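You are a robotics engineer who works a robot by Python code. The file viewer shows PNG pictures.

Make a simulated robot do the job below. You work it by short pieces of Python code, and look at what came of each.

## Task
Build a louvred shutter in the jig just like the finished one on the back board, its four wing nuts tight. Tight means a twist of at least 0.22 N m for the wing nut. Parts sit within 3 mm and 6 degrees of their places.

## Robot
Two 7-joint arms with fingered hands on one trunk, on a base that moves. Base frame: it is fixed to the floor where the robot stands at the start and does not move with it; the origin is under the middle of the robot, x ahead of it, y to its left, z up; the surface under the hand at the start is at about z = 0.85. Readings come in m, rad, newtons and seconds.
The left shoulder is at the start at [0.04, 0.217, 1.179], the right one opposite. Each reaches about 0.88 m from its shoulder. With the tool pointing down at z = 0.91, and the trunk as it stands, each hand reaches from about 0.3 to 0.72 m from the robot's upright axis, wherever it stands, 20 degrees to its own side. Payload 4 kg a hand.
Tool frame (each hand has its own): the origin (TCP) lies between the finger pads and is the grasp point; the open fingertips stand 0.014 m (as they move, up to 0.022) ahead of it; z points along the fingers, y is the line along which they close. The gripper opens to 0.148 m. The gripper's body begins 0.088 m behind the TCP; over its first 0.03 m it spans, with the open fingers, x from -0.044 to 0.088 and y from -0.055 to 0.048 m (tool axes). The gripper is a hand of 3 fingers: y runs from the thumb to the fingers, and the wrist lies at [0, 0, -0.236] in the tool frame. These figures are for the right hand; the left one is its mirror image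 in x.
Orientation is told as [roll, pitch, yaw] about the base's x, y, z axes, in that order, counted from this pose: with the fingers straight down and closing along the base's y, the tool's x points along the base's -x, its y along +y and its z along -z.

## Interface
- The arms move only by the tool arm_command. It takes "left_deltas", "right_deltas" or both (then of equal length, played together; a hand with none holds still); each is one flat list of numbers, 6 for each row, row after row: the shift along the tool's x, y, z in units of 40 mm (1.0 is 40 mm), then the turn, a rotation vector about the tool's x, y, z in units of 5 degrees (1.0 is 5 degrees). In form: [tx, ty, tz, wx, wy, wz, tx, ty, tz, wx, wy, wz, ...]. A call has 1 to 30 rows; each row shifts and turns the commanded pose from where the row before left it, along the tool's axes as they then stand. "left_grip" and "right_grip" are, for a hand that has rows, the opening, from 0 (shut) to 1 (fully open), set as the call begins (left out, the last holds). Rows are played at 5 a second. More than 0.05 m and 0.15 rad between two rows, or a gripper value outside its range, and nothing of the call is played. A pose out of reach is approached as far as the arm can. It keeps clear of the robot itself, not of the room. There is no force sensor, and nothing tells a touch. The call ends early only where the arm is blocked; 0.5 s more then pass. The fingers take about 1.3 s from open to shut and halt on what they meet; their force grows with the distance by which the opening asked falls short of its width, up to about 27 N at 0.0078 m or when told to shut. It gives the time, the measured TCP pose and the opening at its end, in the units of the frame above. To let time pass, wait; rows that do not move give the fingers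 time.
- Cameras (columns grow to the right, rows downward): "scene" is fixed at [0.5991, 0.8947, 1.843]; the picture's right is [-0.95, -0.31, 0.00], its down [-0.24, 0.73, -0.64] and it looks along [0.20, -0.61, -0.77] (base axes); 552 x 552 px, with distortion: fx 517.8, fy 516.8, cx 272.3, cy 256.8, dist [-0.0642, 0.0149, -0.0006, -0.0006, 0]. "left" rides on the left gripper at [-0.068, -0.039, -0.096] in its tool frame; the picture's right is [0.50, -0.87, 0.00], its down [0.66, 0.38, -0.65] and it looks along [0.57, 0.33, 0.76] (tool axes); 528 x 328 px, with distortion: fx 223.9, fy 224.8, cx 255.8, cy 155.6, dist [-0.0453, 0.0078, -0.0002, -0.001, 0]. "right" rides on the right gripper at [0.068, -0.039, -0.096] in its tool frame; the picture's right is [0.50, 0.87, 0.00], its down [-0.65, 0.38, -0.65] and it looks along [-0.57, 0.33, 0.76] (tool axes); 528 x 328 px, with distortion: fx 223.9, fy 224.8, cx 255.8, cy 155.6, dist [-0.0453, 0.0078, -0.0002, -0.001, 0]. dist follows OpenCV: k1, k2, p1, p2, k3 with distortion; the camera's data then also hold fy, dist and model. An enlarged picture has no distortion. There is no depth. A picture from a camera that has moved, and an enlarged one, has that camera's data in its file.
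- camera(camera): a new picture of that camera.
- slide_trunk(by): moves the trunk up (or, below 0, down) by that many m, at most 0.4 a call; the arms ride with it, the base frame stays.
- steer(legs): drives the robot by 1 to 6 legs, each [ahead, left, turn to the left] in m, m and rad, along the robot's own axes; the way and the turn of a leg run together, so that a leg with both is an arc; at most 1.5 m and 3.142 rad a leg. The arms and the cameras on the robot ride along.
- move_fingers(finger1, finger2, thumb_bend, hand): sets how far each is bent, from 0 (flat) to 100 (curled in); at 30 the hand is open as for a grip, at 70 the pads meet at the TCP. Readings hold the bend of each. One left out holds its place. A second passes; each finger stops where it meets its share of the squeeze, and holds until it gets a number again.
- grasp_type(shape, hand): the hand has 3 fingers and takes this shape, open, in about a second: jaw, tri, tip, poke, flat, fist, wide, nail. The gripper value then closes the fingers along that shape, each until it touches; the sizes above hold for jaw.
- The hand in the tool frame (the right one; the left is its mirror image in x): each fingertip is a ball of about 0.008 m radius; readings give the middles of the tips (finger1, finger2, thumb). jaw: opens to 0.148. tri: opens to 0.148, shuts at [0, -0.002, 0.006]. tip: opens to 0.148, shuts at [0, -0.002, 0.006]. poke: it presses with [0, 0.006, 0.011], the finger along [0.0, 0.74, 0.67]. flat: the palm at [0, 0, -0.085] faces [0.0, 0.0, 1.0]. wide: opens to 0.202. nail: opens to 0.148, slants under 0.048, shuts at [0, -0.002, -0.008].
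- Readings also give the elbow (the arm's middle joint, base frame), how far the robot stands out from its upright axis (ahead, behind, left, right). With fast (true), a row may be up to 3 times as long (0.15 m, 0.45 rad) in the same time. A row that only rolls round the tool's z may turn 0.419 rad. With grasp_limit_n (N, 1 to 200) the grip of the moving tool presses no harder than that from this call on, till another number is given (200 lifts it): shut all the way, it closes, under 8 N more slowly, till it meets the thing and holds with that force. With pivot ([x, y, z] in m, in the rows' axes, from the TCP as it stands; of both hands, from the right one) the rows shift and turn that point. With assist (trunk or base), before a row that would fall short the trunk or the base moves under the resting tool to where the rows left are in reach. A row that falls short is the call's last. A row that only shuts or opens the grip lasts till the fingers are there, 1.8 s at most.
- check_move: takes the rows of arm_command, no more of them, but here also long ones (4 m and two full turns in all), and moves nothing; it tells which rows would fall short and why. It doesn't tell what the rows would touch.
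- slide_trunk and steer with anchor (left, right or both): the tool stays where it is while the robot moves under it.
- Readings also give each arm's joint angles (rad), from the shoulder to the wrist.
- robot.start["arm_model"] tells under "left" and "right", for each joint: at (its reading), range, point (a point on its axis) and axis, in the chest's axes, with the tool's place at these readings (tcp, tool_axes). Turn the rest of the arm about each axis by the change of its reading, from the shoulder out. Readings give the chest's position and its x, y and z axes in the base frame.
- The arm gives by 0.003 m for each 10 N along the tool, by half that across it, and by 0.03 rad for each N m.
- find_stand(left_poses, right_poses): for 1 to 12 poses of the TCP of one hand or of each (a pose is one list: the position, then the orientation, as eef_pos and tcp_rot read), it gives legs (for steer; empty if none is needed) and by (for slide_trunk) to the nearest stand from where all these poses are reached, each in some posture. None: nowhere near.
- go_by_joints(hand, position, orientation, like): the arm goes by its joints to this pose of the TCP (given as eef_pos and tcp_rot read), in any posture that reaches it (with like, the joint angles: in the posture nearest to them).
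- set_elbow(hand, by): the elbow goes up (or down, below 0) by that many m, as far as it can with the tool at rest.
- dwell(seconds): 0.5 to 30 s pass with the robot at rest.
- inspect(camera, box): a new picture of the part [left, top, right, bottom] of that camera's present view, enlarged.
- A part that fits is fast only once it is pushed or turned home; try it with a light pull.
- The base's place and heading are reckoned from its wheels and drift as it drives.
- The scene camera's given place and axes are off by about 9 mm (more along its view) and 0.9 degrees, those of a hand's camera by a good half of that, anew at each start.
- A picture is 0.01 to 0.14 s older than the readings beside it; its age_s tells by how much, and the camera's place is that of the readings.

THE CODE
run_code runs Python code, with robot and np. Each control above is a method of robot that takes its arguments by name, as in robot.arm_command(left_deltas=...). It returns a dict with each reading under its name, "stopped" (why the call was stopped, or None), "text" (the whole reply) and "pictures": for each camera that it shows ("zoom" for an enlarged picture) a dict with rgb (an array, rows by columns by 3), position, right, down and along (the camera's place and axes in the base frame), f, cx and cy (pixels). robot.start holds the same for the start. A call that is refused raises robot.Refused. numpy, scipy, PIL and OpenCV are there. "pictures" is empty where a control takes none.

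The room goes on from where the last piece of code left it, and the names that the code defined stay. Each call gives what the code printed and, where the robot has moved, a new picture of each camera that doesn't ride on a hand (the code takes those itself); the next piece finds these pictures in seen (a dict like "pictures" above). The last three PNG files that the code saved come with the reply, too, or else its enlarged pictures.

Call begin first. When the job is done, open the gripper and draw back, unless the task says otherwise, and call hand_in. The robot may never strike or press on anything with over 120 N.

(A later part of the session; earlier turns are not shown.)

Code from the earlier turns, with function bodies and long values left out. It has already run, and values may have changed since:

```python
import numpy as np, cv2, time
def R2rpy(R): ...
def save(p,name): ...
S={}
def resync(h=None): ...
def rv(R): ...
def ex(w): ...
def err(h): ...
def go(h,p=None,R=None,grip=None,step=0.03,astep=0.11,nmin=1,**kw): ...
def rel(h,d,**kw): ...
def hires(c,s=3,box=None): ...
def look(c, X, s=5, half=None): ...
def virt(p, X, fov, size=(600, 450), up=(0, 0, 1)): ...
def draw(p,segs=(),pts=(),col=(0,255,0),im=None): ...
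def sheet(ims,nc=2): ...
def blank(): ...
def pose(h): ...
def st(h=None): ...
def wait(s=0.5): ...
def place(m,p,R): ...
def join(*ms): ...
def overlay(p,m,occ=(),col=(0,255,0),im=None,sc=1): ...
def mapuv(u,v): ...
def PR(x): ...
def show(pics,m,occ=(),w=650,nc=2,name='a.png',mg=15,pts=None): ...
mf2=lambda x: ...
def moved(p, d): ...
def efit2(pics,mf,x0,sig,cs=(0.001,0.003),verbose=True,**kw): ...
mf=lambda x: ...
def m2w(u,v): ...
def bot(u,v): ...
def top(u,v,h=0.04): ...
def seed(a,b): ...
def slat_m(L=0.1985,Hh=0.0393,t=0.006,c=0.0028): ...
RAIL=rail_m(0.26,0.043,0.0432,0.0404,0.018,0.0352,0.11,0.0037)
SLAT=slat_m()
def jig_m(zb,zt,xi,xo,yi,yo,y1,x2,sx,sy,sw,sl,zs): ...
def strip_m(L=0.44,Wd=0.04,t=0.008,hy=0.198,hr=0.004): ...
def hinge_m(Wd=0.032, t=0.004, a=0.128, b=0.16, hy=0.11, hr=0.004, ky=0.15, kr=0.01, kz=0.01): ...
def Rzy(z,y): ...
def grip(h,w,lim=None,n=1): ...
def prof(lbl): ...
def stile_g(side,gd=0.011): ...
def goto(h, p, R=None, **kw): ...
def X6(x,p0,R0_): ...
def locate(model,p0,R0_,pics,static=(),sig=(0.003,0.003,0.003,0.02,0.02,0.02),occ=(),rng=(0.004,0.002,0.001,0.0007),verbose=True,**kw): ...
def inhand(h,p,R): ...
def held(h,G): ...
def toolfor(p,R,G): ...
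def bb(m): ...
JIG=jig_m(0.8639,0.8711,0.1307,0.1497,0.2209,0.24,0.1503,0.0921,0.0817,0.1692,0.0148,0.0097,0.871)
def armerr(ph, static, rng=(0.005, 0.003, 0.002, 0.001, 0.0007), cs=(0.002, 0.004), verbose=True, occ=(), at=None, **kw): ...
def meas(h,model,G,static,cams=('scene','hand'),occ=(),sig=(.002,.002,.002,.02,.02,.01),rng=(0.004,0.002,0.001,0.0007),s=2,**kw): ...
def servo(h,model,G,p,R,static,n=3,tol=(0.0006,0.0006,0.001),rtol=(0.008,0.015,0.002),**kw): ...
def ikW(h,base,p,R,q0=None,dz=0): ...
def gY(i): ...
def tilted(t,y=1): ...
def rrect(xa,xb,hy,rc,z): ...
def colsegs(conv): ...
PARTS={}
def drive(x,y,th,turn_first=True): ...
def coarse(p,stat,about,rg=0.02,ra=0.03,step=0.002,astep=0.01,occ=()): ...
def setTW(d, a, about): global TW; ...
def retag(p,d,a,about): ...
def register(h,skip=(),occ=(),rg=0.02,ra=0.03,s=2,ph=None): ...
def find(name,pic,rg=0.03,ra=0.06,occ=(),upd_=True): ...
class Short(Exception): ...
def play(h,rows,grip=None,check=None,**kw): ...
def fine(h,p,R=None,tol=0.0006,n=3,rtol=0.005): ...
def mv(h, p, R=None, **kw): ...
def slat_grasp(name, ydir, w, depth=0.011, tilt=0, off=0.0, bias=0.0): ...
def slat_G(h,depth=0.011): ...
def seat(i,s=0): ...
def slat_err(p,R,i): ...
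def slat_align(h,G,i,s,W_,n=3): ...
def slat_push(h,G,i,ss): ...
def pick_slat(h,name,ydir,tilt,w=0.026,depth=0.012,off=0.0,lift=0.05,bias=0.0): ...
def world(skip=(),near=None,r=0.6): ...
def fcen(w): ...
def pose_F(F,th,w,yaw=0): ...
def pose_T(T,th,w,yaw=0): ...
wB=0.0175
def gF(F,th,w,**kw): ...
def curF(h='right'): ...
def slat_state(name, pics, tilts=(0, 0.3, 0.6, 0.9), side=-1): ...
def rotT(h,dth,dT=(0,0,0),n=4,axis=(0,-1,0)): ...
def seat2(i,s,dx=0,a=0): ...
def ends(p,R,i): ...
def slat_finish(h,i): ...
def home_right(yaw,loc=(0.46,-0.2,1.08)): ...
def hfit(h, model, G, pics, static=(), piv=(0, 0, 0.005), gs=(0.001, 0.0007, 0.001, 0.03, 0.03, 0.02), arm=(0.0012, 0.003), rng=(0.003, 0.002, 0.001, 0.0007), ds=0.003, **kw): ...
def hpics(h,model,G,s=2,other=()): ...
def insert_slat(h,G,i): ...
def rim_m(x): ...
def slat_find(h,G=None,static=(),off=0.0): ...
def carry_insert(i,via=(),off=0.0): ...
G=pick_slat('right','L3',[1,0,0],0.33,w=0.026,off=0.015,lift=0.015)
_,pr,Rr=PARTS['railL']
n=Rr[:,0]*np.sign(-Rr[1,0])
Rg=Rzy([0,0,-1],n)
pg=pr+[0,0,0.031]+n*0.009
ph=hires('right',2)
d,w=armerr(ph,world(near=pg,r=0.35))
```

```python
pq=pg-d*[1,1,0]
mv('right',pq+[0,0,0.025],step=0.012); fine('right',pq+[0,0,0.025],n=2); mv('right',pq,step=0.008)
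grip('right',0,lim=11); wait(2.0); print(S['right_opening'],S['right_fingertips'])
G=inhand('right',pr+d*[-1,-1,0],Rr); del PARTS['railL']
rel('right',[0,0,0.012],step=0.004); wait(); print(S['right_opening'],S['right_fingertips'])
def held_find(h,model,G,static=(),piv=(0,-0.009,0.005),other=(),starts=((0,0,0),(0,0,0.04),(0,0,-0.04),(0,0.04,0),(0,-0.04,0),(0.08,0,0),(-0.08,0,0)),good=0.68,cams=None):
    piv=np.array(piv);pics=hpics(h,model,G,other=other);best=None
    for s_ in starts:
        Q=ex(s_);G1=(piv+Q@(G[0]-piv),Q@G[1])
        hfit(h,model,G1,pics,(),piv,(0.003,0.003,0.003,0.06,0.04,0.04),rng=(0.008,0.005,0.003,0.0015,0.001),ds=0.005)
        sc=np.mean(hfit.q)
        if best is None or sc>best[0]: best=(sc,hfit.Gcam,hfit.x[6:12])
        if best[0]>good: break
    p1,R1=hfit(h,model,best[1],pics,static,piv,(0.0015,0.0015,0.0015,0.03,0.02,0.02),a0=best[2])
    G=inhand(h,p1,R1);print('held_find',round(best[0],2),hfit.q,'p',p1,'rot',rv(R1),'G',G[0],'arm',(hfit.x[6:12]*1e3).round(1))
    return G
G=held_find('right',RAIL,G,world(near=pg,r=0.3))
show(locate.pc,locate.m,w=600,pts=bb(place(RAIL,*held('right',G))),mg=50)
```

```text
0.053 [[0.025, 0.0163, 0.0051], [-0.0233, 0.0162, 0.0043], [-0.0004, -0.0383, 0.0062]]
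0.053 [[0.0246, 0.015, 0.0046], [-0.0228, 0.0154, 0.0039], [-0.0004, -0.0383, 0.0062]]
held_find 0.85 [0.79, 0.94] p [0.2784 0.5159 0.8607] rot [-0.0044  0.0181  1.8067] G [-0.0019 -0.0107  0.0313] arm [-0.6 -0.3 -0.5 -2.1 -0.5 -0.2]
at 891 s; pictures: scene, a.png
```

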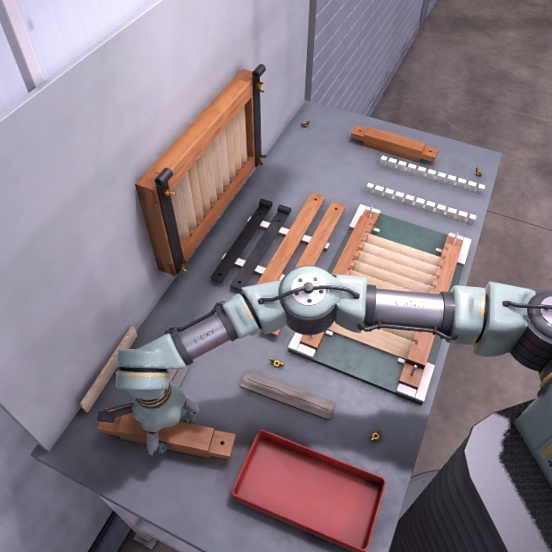

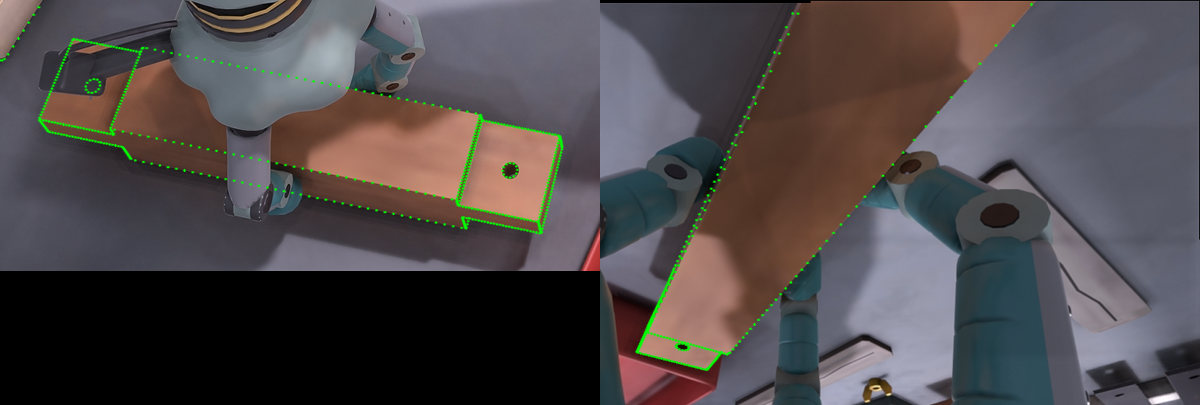

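```python
rel('right',[0,0,0.07],step=0.015); go('right',[0.12,0.44,1.05],[0,0,3.6],step=0.02)
drive(-0.445,0.18,0.06); st('right')
go('right',[0.03,-0.05,1.02],[0,0,np.pi],step=0.02); wait(); ph=register('right',occ=place(RAIL,*held('right',G))[1],rg=0.026); assert register.ok
z=look('scene',bb(JIG),5)
def refit_stiles(pics,occ=()):
    for k in('stA','stB'):
        m,p,R=PARTS[k]; p,R=locate(m,p,R,pics,[place(*PARTS['jig'])],sig=(.001,.001,0,0,0,.003),rng=(0.002,0.001,0.0007),occ=list(occ)+[v for n in PARTS if n[0]=='s' and n[1].isdigit() for v in place(*PARTS[n])[1]]); PARTS[k]=(m,p,R)
refit_stiles([z],place(RAIL,*held('right',G))[1])
def studs(): return {k[2]+s:PARTS[k][1]+PARTS[k][2]@np.array([0,sg*0.198,0.0567]) for k in('stA','stB') for s,sg in(('L',1),('R',-1))}
print(studs())
def studview(p,X,w=0.03,size=300):
    v=virt(p,X-[0,0,0.008],w,(size,size)); a=np.cross(X-v['position'],[0,0,1]);a/=np.linalg.norm(a)
    return draw(v,[(X+a*s*0.003,X+a*s*0.003-[0,0,0.012]) for s in(-1,1)]+[(X-a*0.001,X+a*0.001)],col=(255,0,0))
ims=[studview(look('scene',X,6),X) for X in (studs()['AL'],studs()['BL'])]+[studview(look('right',X,6),X) for X in (studs()['AL'],studs()['AR'])]
save(sheet(ims,4),'a.png')
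```

```text
drive None [-0.4381  0.1814  0.0907]
right [ 0.0692 -0.076   1.0488] [-0.001 -0.002  2.965] open 0.054 err [0. 0. 0.] [0. 0. 0.] q [ 1.96  0.91 -1.79  1.77 -1.96  1.97 -1.1 ] elb [-0.13 -0.28  1.27]
register: shift mm [-3.6 -1.6] turn mrad -5.1 dz -1.3 tilt [0.2 1.7] score 11.12/8.66 [(1107, 745)] base [-0.4406  0.1824  0.0856]
loc [-0.1103 -0.      0.8622] rot [0.     0.     0.0004] d [-0.4  0.5  0.   0.   0.   2.1] sd [0.1 0.1 0.  0.  0.  0.5] [(910, 665)] []
loc [0.1106 0.0003 0.8622] rot [0.     0.     0.0001] d [-0.  -0.   0.   0.   0.  -0.1] sd [0.1 0.1 0.  0.  0.  0.5] [(915, 713)] []
{'AL': array([-0.1104,  0.198 ,  0.9189]), 'AR': array([-0.1102, -0.198 ,  0.9189]), 'BL': array([0.1106, 0.1983, 0.9189]), 'BR': array([ 0.1106, -0.1977,  0.9189])}
at 901 s; pictures: scene, a.png
```

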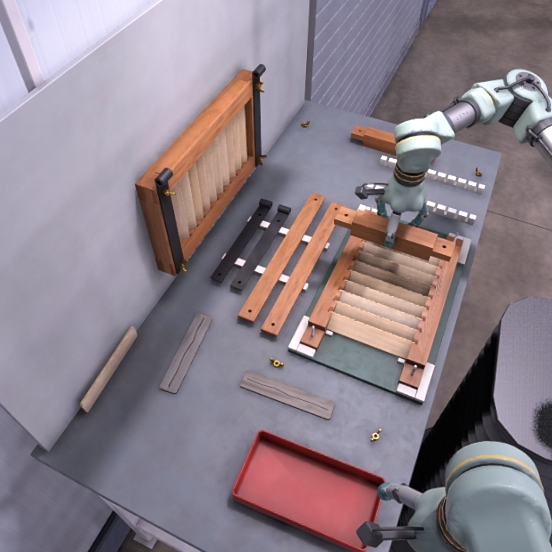

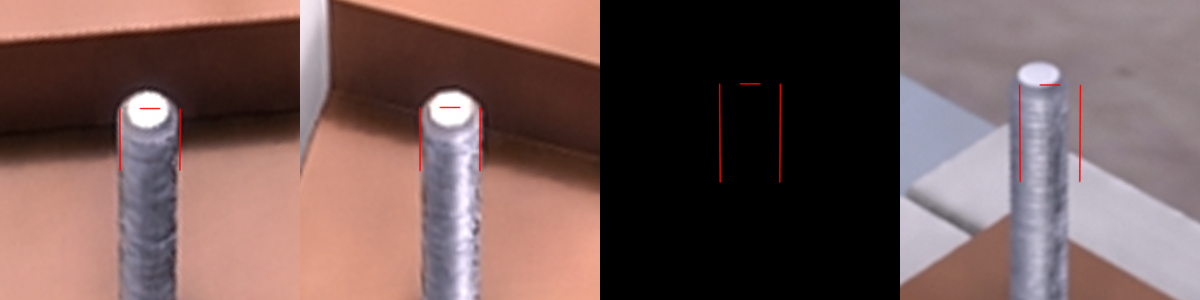

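```python
lib15=r'''
class Placer:
    # part with two holes (model points H[0],H[1], at the underside) onto two studs S0,S1 (tip points)
    def __init__(s,h,model,H,S2,G,static,piv=(0,-0.009,0.005),other=None):
        s.h,s.model,s.H,s.S,s.G,s.static,s.piv,s.other=h,model,np.array(H,float),np.array(S2,float),G,static,piv,other
        s.Gc=hfit.Gcam;s.a=hfit.x[6:12]*0
        d=s.S[1]-s.S[0];dl=s.H[1]-s.H[0];s.R=Rz(np.arctan2(d[1],d[0])-np.arctan2(dl[1],dl[0]))
        s.p=s.S.mean(0)-s.R@s.H.mean(0)      # pose with the hole mouths at the stud tips
    def e(s,pR=None):
        p,R=held(s.h,s.G) if pR is None else pR
        return (p+s.H@R.T-(s.p+s.H@s.R.T))
    def roll(s):
        d=s.S[1]-s.S[0];return rv(held(s.h,s.G)[1]@s.R.T)@d/np.linalg.norm(d)
    def txt(s): return 'holes mm %s roll %.0f'%((s.e()*1e3).round(1).tolist(),s.roll()*1e3)
    def M(s,qmin=(0.45,0.5)):
        wait();pics=hpics(s.h,s.model,s.G,other=[] if s.other is None else s.other())
        for gs,rng in (((.001,.001,.001,.02,.015,.015),(0.003,0.002,0.001,0.0007)),((.002,.002,.003,.06,.06,.04),(0.009,0.006,0.004,0.002,0.001,0.0007))):
            p1,R1=hfit(s.h,s.model,s.Gc,pics,s.static,s.piv,gs,rng=rng,a0=s.a*0.7)
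            if hfit.q[0]>qmin[0]+0.1 and hfit.q[1]>qmin[1]+0.1: break
        if not(hfit.q[0]>qmin[0] and hfit.q[1]>qmin[1]): print(hfit.q);s.show(); raise Short('poor fit')
        s.Gc=hfit.Gcam;s.a=hfit.x[6:12];s.G=inhand(s.h,p1,R1);print('  meas',s.txt(),hfit.q,'z-err',err(s.h)[0][2].round(1));return s.e()
    def to(s,dz,k=0.8,rot=True,kr=0.8,step=0.003,dxy=(0,0)):
        pm,Rm=pose(s.h);p,R=held(s.h,s.G);w=rv(s.R@R.T)*kr if rot else np.zeros(3)
        c=p+R@s.H.mean(0);d=s.S.mean(0)+[dxy[0],dxy[1],dz]-c;d[:2]*=k
        if np.linalg.norm(w)<0.002: w=w*0
        mv(s.h,c+ex(w)@(pm-c)+d,ex(w)@Rm,step=step,check=np.linalg.norm(d)>0.02)
    def align(s,dz=0.003,tol=0.0007,n=6):
        for i in range(n):
            e=s.e()
            if i>0 and np.linalg.norm(e[:,:2],axis=1).max()<tol and abs(e[:,2].mean()-dz)<0.002 and abs(e[0,2]-e[1,2])<0.002 and abs(s.roll())<0.025: return True
            d=s.S[1]-s.S[0];L=np.linalg.norm(d);big_=np.linalg.norm((e[1]-e[0])[:2])>0.0008 or abs(e[0,2]-e[1,2])>0.0015 or abs(s.roll())>0.02
            s.to(dz,0.9 if i==0 else 0.65,rot=big_,kr=0.9 if i==0 else 0.65);s.M()
        e=s.e();return np.linalg.norm(e[:,:2],axis=1).max()<tol
    def show(s,name='a.png',w=650): show(locate.pc,locate.m,w=w,pts=bb(place(s.model,*held(s.h,s.G))),mg=50,name=name)
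'''
open('lib15.py','w').write(lib15); exec(lib15)
St=studs(); W_=world(near=[0,0,0.85],r=0.27)
PL=Placer('right',RAIL,[[0,-0.11,0.018],[0,0.11,0.018]],[St['BL'],St['AL']],G,W_)
print(rv(PL.R),rv(held('right',G)[1]))
go('right',*toolfor(PL.p+[0,0,0.06],PL.R,G),step=0.02); goto('right',*toolfor(PL.p+[0,0,0.014],PL.R,G),step=0.012); st('right'); wait()
PL.G=held_find('right',RAIL,G,W_); PL.Gc=hfit.Gcam; PL.a=hfit.x[6:12]; print(PL.txt())
ok=PL.align(); print(ok); PL.show()
```

```text
[0.     0.     1.5723] [-0.0013  0.0233  1.5644]
right [0.0019 0.1873 0.9461] [-0.016  0.009 -3.138] open 0.0541 err [1.4 3.3 0.3] [ 1. -0.  3.] q [ 1.67  0.35 -1.68  1.88 -2.06  1.75 -0.5 ] elb [-0.02 -0.1   1.21]
held_find 0.85 [0.93, 0.89] p [0.0019 0.1985 0.9158] rot [ 0.0112 -0.0044  1.5688] G [ 0.0001 -0.0111  0.0306] arm [ 0.9  0.4 -0.8  0.9  1.  -2.1]
holes mm [[1.9, -0.2, 14.5], [1.9, 0.6, 15.4]] roll -10
  meas holes mm [[-0.8, -0.3, 2.2], [-0.8, 0.2, 2.6]] roll -12 [0.93, 0.9] z-err -0.6
  meas holes mm [[-0.5, -0.9, 3.5], [-0.5, -0.5, 3.7]] roll -8 [0.93, 0.88] z-err 0.3
  meas holes mm [[-0.3, -0.2, 2.5], [-0.3, 0.1, 2.5]] roll -11 [0.95, 0.9] z-err 0.4
True
at 911 s; pictures: scene, a.png
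```

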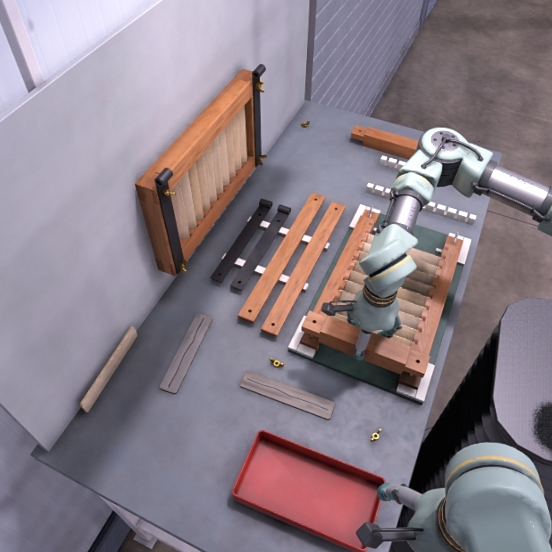

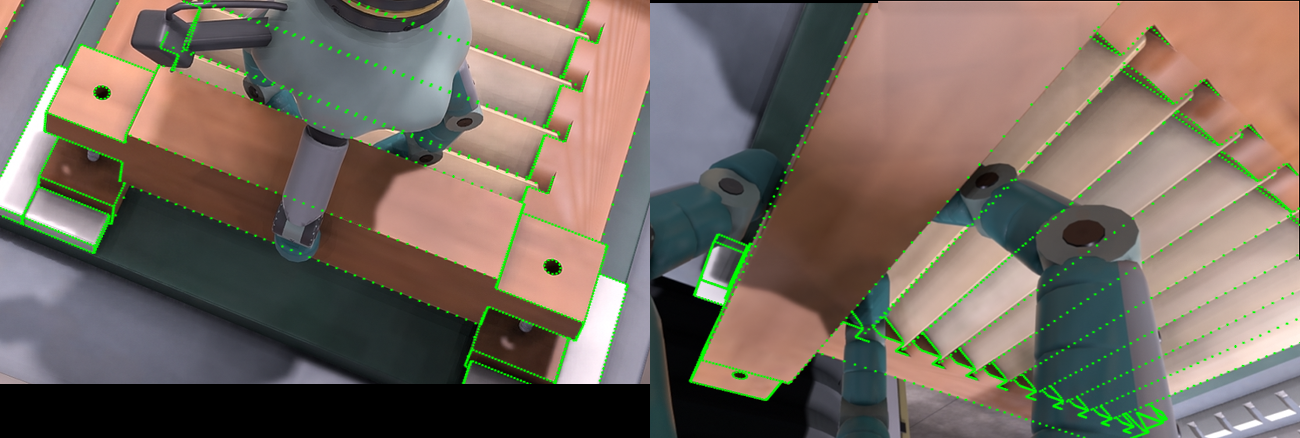

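```python
def lower(PL,zs,check_every=True):
    for dz in zs:
        PL.to(dz,0.5,rot=False,step=0.002); e=PL.M()
        if e[:,2].max()>dz+0.003 or abs(e[0,2]-e[1,2])>0.004: return False
    return True
ok=lower(PL,[-0.002,-0.007,-0.014,-0.022]); print(ok); PL.show()
```

```text
meas holes mm [[-1.2, -0.7, -1.6], [-1.2, -0.1, -2.7]] roll -11 [0.92, 0.88] z-err -0.2
  meas holes mm [[-0.7, -0.5, -2.3], [-0.4, -0.2, -13.8]] roll -16 [0.92, 0.9] z-err -1.5
False
at 914 s; pictures: scene, a.png
```

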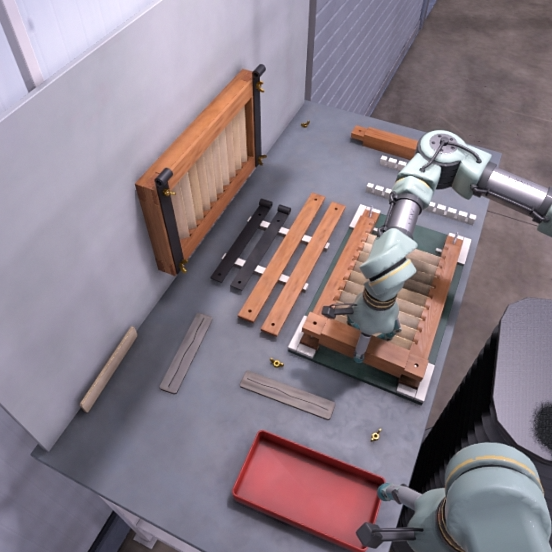

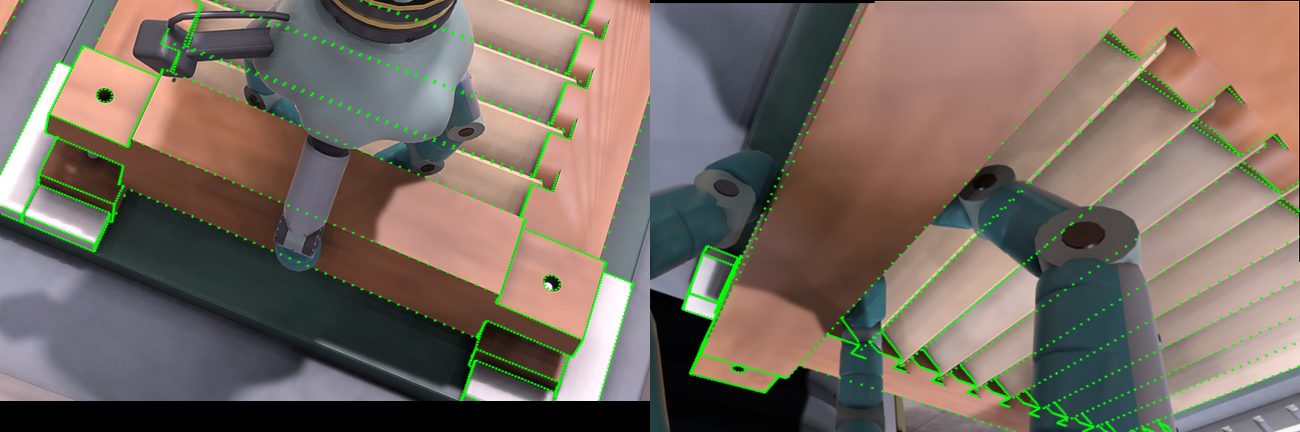

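```python
rel('right',[0.0016,0.0004,0.0005]); PL.M()
e=PL.e()
if abs(e[0,2]-e[1,2])>0.004:
    PL.to(-0.008,0.3,rot=True,kr=0.6,dxy=(0.0008,0)); PL.M()
PL.show()
```

```text
meas holes mm [[0.6, 0.6, -4.7], [0.6, 0.4, -9.7]] roll -14 [0.92, 0.87] z-err -2.4
  meas holes mm [[0.7, 0.8, -6.1], [0.7, 0.9, -8.8]] roll -9 [0.91, 0.91] z-err -0.9
at 916 s; pictures: scene, a.png
```

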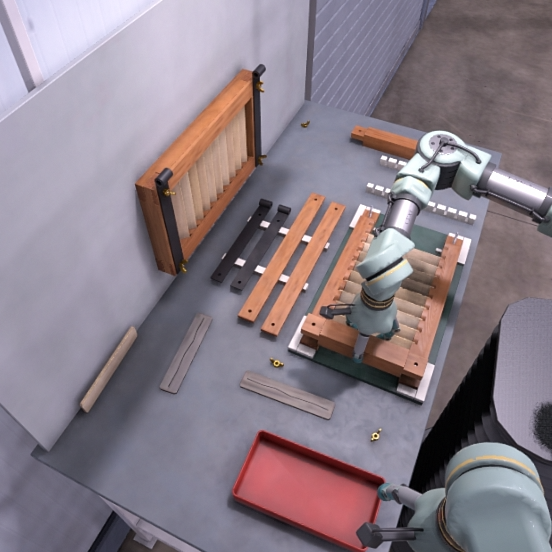

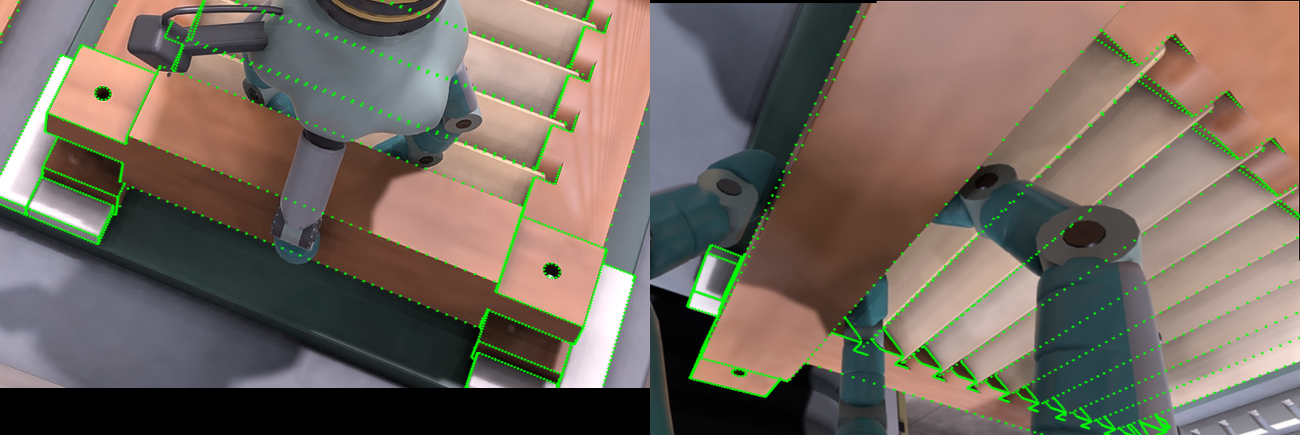

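```python
def lower2(PL,zs,dxy=(0,0)):
    for dz in zs:
        e=PL.e();PL.to(dz,0.7,rot=abs(e[0,2]-e[1,2])>0.002,kr=0.6,step=0.002,dxy=dxy); e=PL.M()
        if e[:,2].mean()>dz+0.003 or abs(e[0,2]-e[1,2])>0.008: return False
    return True
ok=lower2(PL,[-0.013,-0.019,-0.026,-0.033],(0.0002,0)); print(ok); PL.show()
```

```text
meas holes mm [[0.2, -0.3, -12.7], [0.2, -0.6, -11.5]] roll 13 [0.91, 0.85] z-err -0.1
  meas holes mm [[0.6, -0.2, -20.2], [0.6, 0.5, -18.9]] roll 13 [0.86, 0.9] z-err -0.6
  meas holes mm [[0.9, -1.6, -23.9], [0.9, -0.2, -21.9]] roll 76 [0.87, 0.92] z-err 1.7
False
at 921 s; pictures: scene, a.png
```

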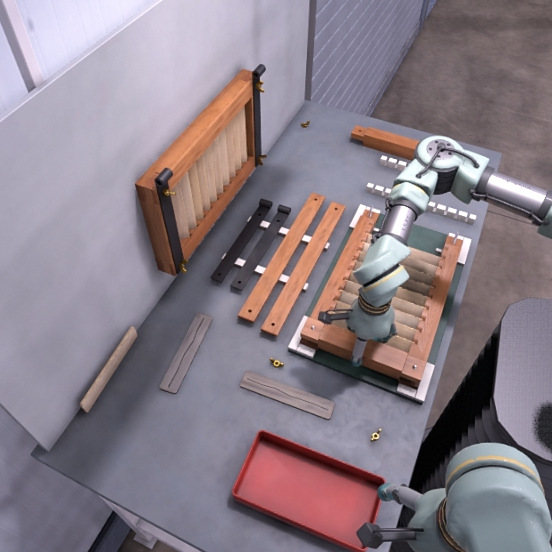

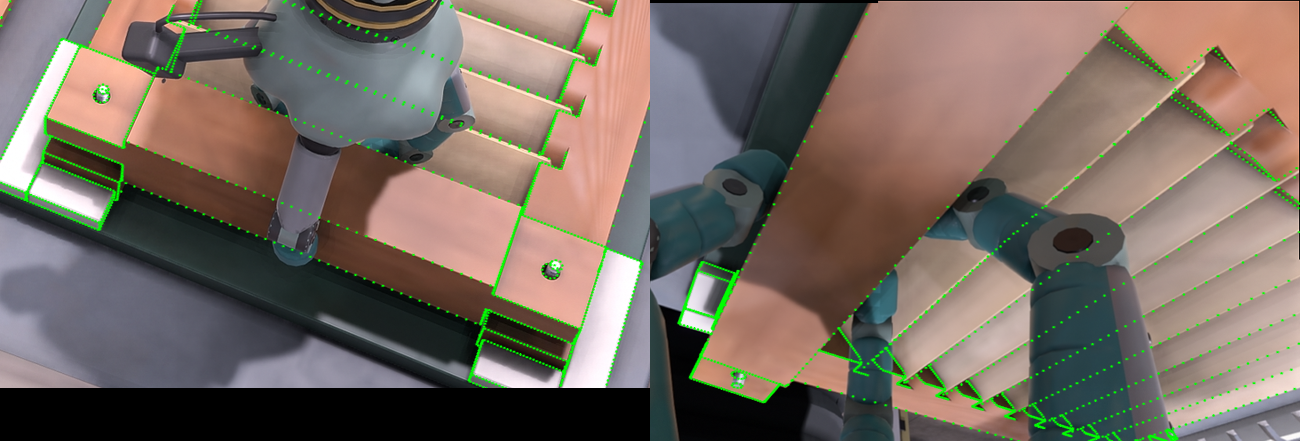

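```python
rel('right',[0,0.001,0.006],step=0.002); PL.M()
PL.to(-0.018,0.8,rot=True,kr=0.7,dxy=(0,0.0007)); PL.M()
PL.to(-0.025,0.7,rot=False,dxy=(0,0.0008),step=0.002); e=PL.M()
if e[:,2].max()<-0.0228 and abs(PL.roll())<0.05:
    ok=lower2(PL,[-0.031],(0,0.0004))
PL.show()
```

```text
meas holes mm [[0.9, -0.1, -20.0], [0.9, 0.3, -17.7]] roll 53 [0.9, 0.94] z-err -0.7
  meas holes mm [[0.7, -0.0, -16.7], [0.7, 1.0, -17.7]] roll 22 [0.93, 0.96] z-err -0.7
  meas holes mm [[0.6, 0.3, -23.7], [0.6, 0.9, -26.8]] roll 22 [0.9, 0.97] z-err -0.2
  meas holes mm [[0.3, -0.0, -31.0], [0.3, 0.1, -32.1]] roll 8 [0.92, 0.93] z-err -1.8
at 928 s; pictures: scene, a.png
```

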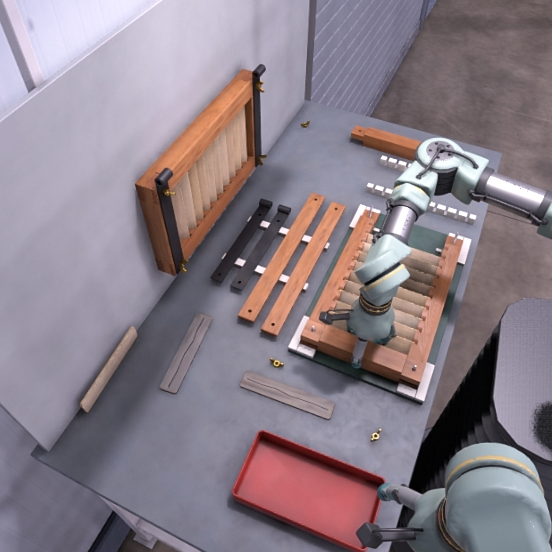

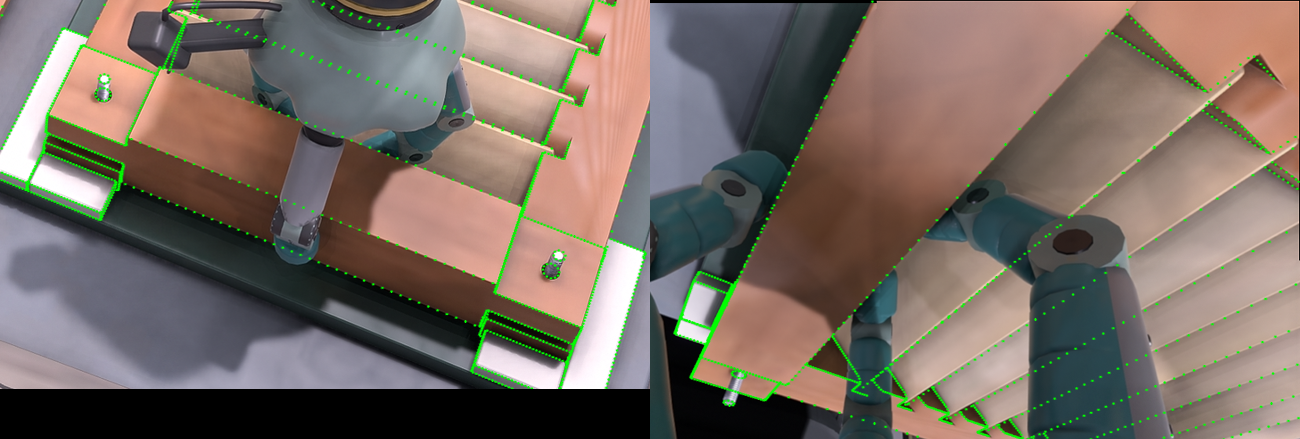

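```python
PL.to(-0.037,0.5,rot=False,step=0.002); print(PL.txt(),err('right')[0])
grip('right',0.07); wait(); rel('right',[0,0,0.07],step=0.02); go('right',[0.08,0.08,1.03],[0,0,2.4],grip=1); wait()
z=look('scene',bb(place(RAIL,PL.p-[0,0,0.039],PL.R)),6,20); ph=hires('right',2)
p1,R1=locate(RAIL,PL.p-[0,0,0.0392],PL.R,[z,ph],W_,sig=(.001,.001,.002,.01,.01,.005),rng=(0.003,0.002,0.001,0.0007)); PARTS['railL']=(RAIL,p1,R1)
show(locate.pc,locate.m,w=650,pts=bb(place(RAIL,p1,R1)),mg=40)
```

```text
holes mm [[-0.6, 1.5, -34.2], [-0.6, 1.6, -35.3]] roll 8 [0.1249 1.9787 0.4289]
loc [-0.0007  0.1982  0.8618] rot [ 0.0051 -0.0004  1.569 ] d [-0.8 -0.   0.1  3.5  3.  -3.3] sd [0.1 0.1 0.1 2.4 1.1 0.7] [(1069, 874), (1875, 1103)] [[-0.0, -0.5, -1.9]]
at 935 s; pictures: scene, a.png
```

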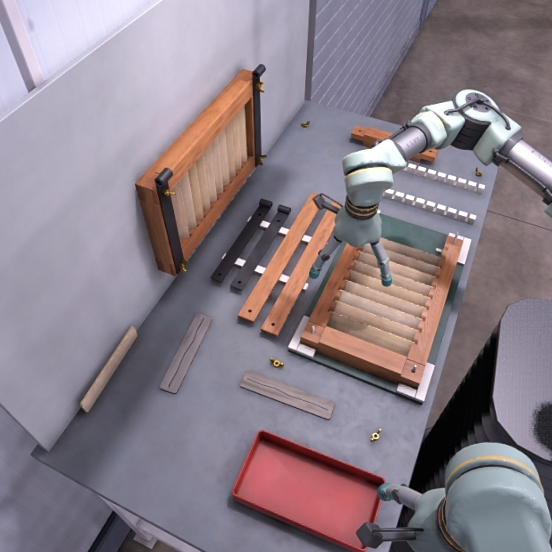

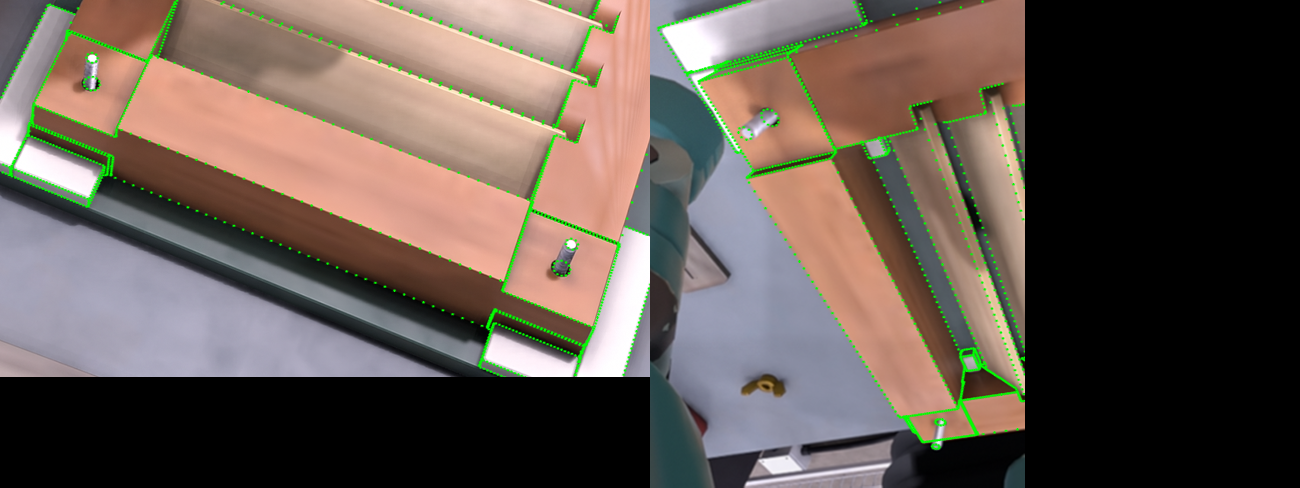

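```python
home_right(2.8,loc=(0.48,-0.12,1.08))
drive(-0.44,0.35,0.8)
go('right',[0.15,0.38,1.03],[0,0,3.6],grip=1); wait(); ph=register('right',rg=0.026); assert register.ok
z=look('scene',bb(place(*PARTS['L4'])),6); p4,R4=find('L4',z,rg=0.004,ra=0.01)
n4=R4[:,0]*np.sign(R4[0,0]); yaw4=np.arctan2(n4[1],n4[0]); a4=np.cross([0,0,1],n4)
go('right',[0.33,0.43,0.99],[0.4,0,4.6])
p_,R_=pose_F(p4-n4*0.014+[0,0,0.075],0.85,wB,yaw4); goto('right',p_,R_,grip=wB/0.148); wait(); st('right'); print(S['right_fingertips'])
ph=hires('right',3); d,w=armerr(ph,world(near=p_,r=0.35)); dd=d*[1,1,0]
z=look('scene',p4+[0,0,0.03],5)
save(sheet([z,overlay(armerr.p,join(*world(near=p_,r=0.35)),sc=0.45)],2),'a.png')
```

```text
drive None [-0.4333  0.3457  0.7786]
register: shift mm [-0.9  4.5] turn mrad 3.2 dz 0.6 tilt [0.8 2.3] score 9.58/7.95 [(1879, 968)] base [-0.4341  0.3483  0.7818]
loc [0.4667 0.4433 0.85  ] rot [-0.     -0.     -3.0843] d [-0.   0.1  0.   0.   0.   0.6] sd [0.1 0.2 0.  0.  0.  1.4] [(169, 148)] []
L4 score 10.3 0
right [0.4417 0.4429 0.9201] [ 0.85  -0.003 -1.516] open 0.0165 err [-1.   2.1  0.5] [-3. -0. -3.] q [ 1.59  0.88 -1.98  1.2  -2.64  1.07 -1.92] elb [0.11 0.22 1.18]
[[0.0138, 0.0087, 0.0056], [-0.0144, 0.0085, 0.0061], [-0.0001, -0.0162, 0.0058]]
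armerr mm [-1.2  0.6 -0.5] mrad [-3.3  1.7  2.6] sd [0.8 1.1 0.5 2.1 3.7 2.8] [(111, 91)]
at 951 s; pictures: scene, a.png
```

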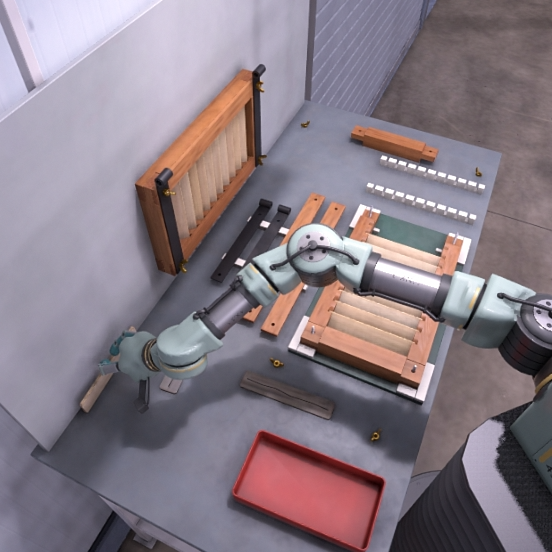

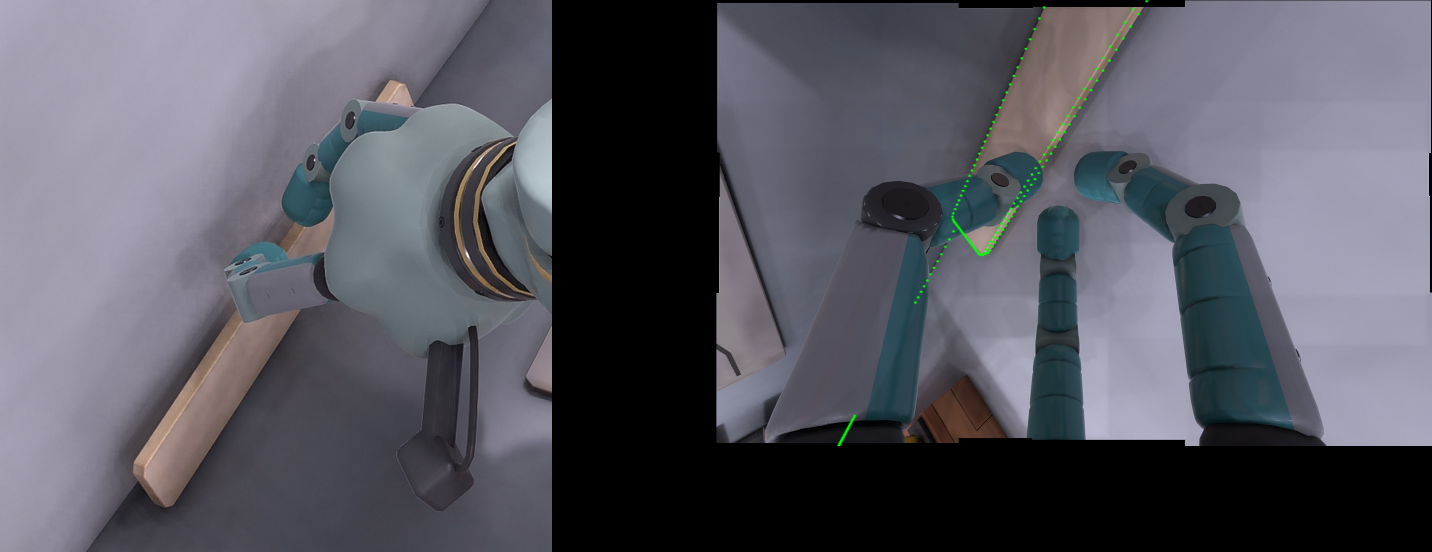

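```python
def gF(F,th,w,**kw):
    p_,R_=pose_F(F,th,w,yaw4); mv('right',p_-dd,R_,step=0.004,**kw); fine('right',p_-dd,R_,n=2)
def curF(h='right'):
    p,R=pose(h);f,t=fcen(S[h+'_opening']);g=lambda v:np.array([(v-p4)@n4,(v-p4)[2]]).round(4);return g(p+R@f+dd),g(p+R@t+dd)
gF(p4-n4*0.004+[0,0,0.06],0.85,wB); gF(p4-n4*0.0005+[0,0,0.0565],0.85,wB); print(curF(),err('right')[0].round(1)); e0=err('right')[0][2]
for k in range(5):
    rel('right',[0,0,-0.002]); print(curF(),err('right')[0].round(1))
    if err('right')[0][2]-e0>3.0 and curF()[0][1]<0.0535: break
rel('right',-n4*0.006,step=0.0015); print(curF(),err('right')[0].round(1))
rel('right',-n4*(0.0117+curF()[0][0]),step=0.0015); wait(); print(curF(),err('right')[0].round(1))
z=look('scene',p4+[0,0,0.03],5); ph=hires('right',2)
(p1,R1),x=slat_state('L4',[z,ph],tilts=np.arange(0,0.5,0.08))
save(sheet([overlay(z,place(SLAT,p1,R1)),overlay(ph,place(SLAT,p1,R1),sc=0.6)],2),'a.png')
```

```text
(array([-0.001 ,  0.0563]), array([-0.0209,  0.0334])) [-0.6  0.7  0.7]
(array([-0.0009,  0.0552]), array([-0.0208,  0.0323])) [-0.5  0.6  1.6]
(array([-0.001 ,  0.0532]), array([-0.0209,  0.0303])) [-0.6  0.4  1.6]
(array([-0.0015,  0.0515]), array([-0.0216,  0.0286])) [-1.1  0.9  1.9]
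(array([-0.0011,  0.0517]), array([-0.0211,  0.0288])) [-0.8  1.1  4.1]
(array([-0.0065,  0.052 ]), array([-0.0269,  0.0283])) [-0.3  1.7  4.1]
(array([-0.0139,  0.0522]), array([-0.0339,  0.0292])) [-2.3  0.7  4.6]
slat state: score 0.44 dX,dY,yaw,lean [0.0003 0.0003 0.0007 0.2821]
at 962 s; pictures: scene, a.png
```

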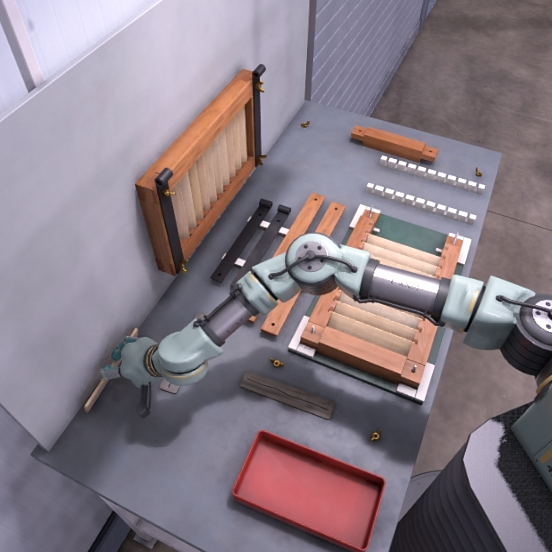

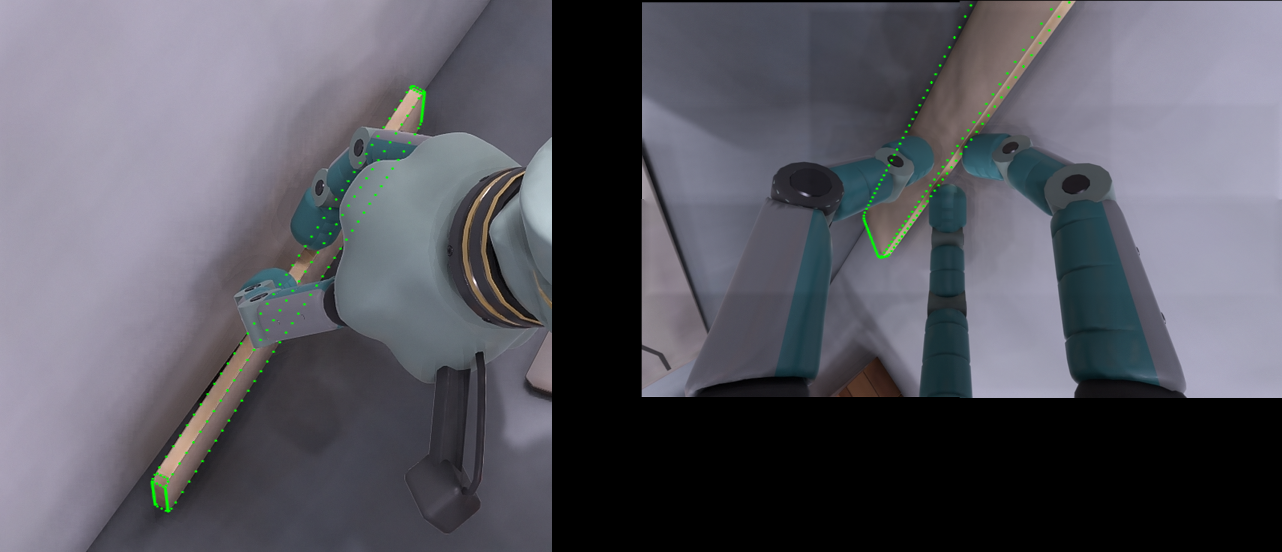

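```python
rel('right',[0,0,0.003]+n4*0.001,step=0.002); print(curF(),err('right')[0].round(1))
rotT('right',0.12,n4*0.001,axis=-a4); wait(); print(curF())
T=curF()[1]; rotT('right',-0.2,n4*(-0.0303-T[0])+[0,0,0.0245-T[1]],n=5,axis=-a4); wait(); print(curF())
T=curF()[1]; rotT('right',-0.14,n4*(-0.0262-T[0])+[0,0,0.0175-T[1]],n=5,axis=-a4); wait(); print(curF(),R2rpy(pose('right')[1]))
z=look('scene',p4+[0,0,0.03],5); ph=hires('right',2)
(p1,R1),x=slat_state('L4',[z,ph],tilts=np.arange(0.3,0.8,0.06))
save(sheet([overlay(z,place(SLAT,p1,R1)),overlay(ph,place(SLAT,p1,R1),sc=0.6)],2),'a.png')
```

```text
(array([-0.0128,  0.0517]), array([-0.0329,  0.0287])) [-2.3  1.2  1.1]
(array([-0.0138,  0.0519]), array([-0.0309,  0.027 ]))
(array([-0.0071,  0.0526]), array([-0.0289,  0.031 ]))
(array([0.    , 0.0516]), array([-0.0243,  0.0323])) [ 0.669   0.006  -1.5172]
slat state: score 0.30 dX,dY,yaw,lean [0.003  0.0003 0.0123 0.5017]
at 969 s; pictures: scene, a.png
```

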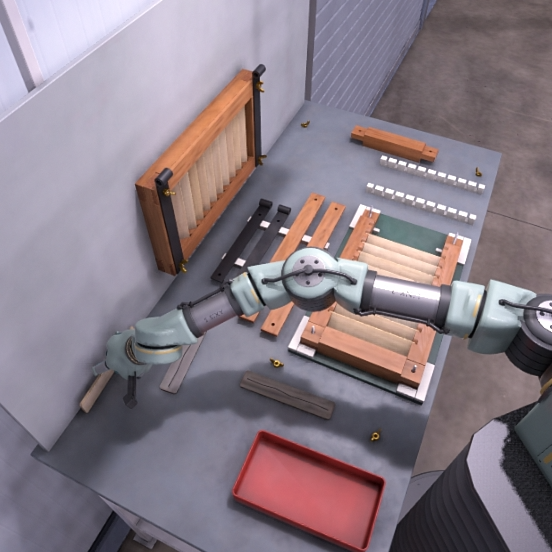

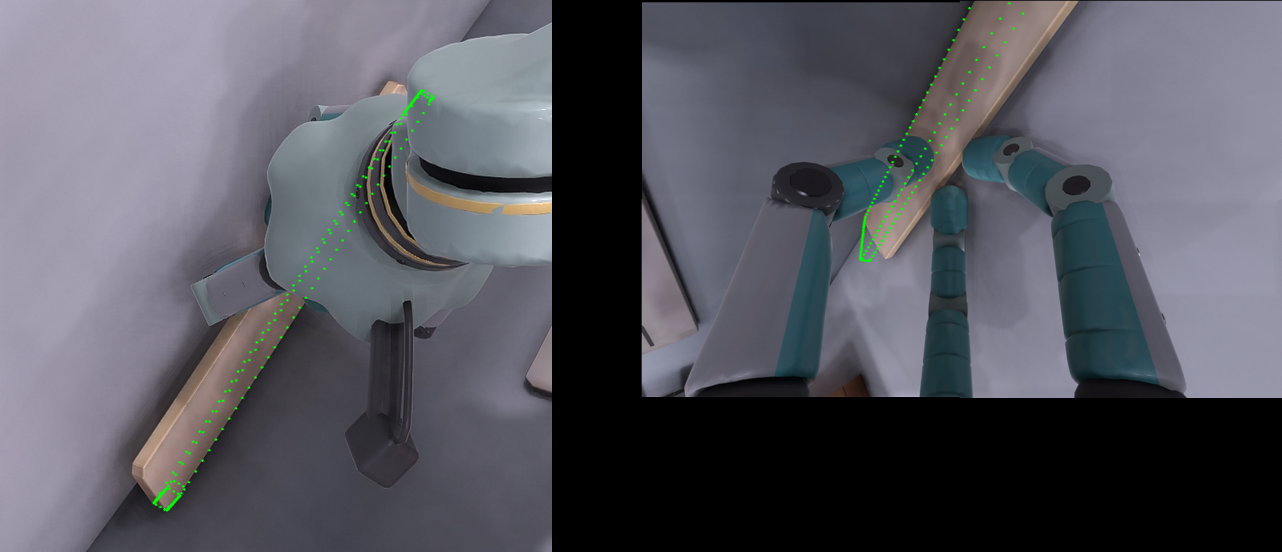

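```python
print(err('right'))
rel('right',[0,0,err('right')[0][2]+0.006],step=0.004); wait(); print(curF(),err('right')[0].round(1))
z=look('scene',p4+[0,0,0.03],5); ph=hires('right',2)
(p1,R1),x=slat_state('L4',[z,ph],tilts=np.arange(0,0.3,0.06))
save(sheet([overlay(z,place(SLAT,p1,R1)),overlay(ph,place(SLAT,p1,R1),sc=0.6)],2),'a.png')
```

```text
(array([ 1.6639,  1.5547, 21.3544]), array([  7.7632, -38.5992,  -4.2262]))
Traceback (most recent call last):
  File "code97", line 3, in <module>
    rel('right',[0,0,err('right')[0][2]+0.006],step=0.004); wait(); print(curF(),err('right')[0].round(1))
    ~~~^^^^^^^^^^^^^^^^^^^^^^^^^^^^^^^^^^^^^^^^^^^^^^^^^^^
Short: NOT MOVED: right hand would fall short: row 21, 25, 29 (row 21: joint 7 at its end (1 is at the shoulder); short by 0.006 m and 0.0 rad; the last pose is in reach with the trunk moved by 0.05 m; with assist the robot looks for a place from which the rows are in reach)
right fingertips at the last pose, as now bent (base frame): [[1.095, 0.569, 1.237], [1.094, 0.54, 1.237], [1.075, 0.554, 1.222]]
at 982 s; pictures: scene, z.png
```

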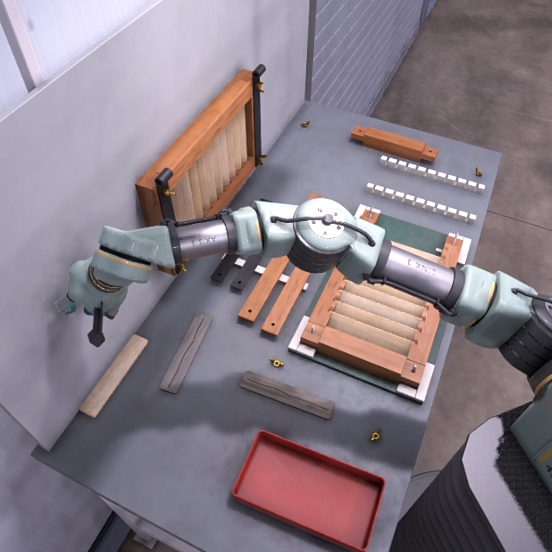

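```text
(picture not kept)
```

```python
_play=play
def play(h,rows,grip=None,check=None,**kw):
    L=np.linalg.norm(np.array(rows)[:,:3],axis=1).sum()*0.04
    assert L<0.75,'travel too long'
    e0=np.linalg.norm(err(h)[0])
    r=_play(h,rows,grip,check,**kw)
    e1=np.linalg.norm(err(h)[0])
    if e1>10 and e1>e0+0.5: blank(); raise Short('arm deflected %.1f mm'%e1)
    return r
resync('right'); st('right')
rel('right',[-0.08,0,-0.03],step=0.02); go('right',[0.25,0.3,1.05],[0.3,0,4.4],grip=1); wait(); st('right')
Rflat=np.c_[[0,0,1],a4,-n4]; print(np.linalg.det(Rflat))
PARTS['L4']=(SLAT,p4-n4*0.003+[0,0,0.003],Rflat)
z=look('scene',bb(place(*PARTS['L4'])),5,25); pf,Rf=find('L4',z,rg=0.02,ra=0.1)
print('centre',pf+Rf[:,2]*0.0197)
save(overlay(z,join(*world(near=pf,r=0.1))),'a.png')
```

```text
right [0.4574 0.442  1.1159] [ 0.631  0.    -1.513] open 0.0171 err [0. 0. 0.] [0. 0. 0.] q [ 1.94  0.73 -1.97  0.77 -2.11  1.41 -2.76] elb [0.1  0.26 1.27]
right [0.252  0.2995 1.0525] [ 0.297 -0.003 -1.887] open 0.1468 err [ 2.  -0.5  2.5] [-2.  4. -4.] q [ 2.28  1.25 -2.16  1.77 -2.29  1.97 -2.24] elb [0.07 0.07 1.26]
1.0000000000000004
loc [0.4766 0.4453 0.853 ] rot [ 0.0014 -1.5708  0.0014] d [ 0.9  0.2  0.   0.   0.  -5.5] sd [0.1 0.1 0.  0.  0.  1.5] [(170, 153)] []
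L4 score 10.66 8.81
centre [0.4569 0.4453 0.853 ]
at 986 s; pictures: scene, a.png
```

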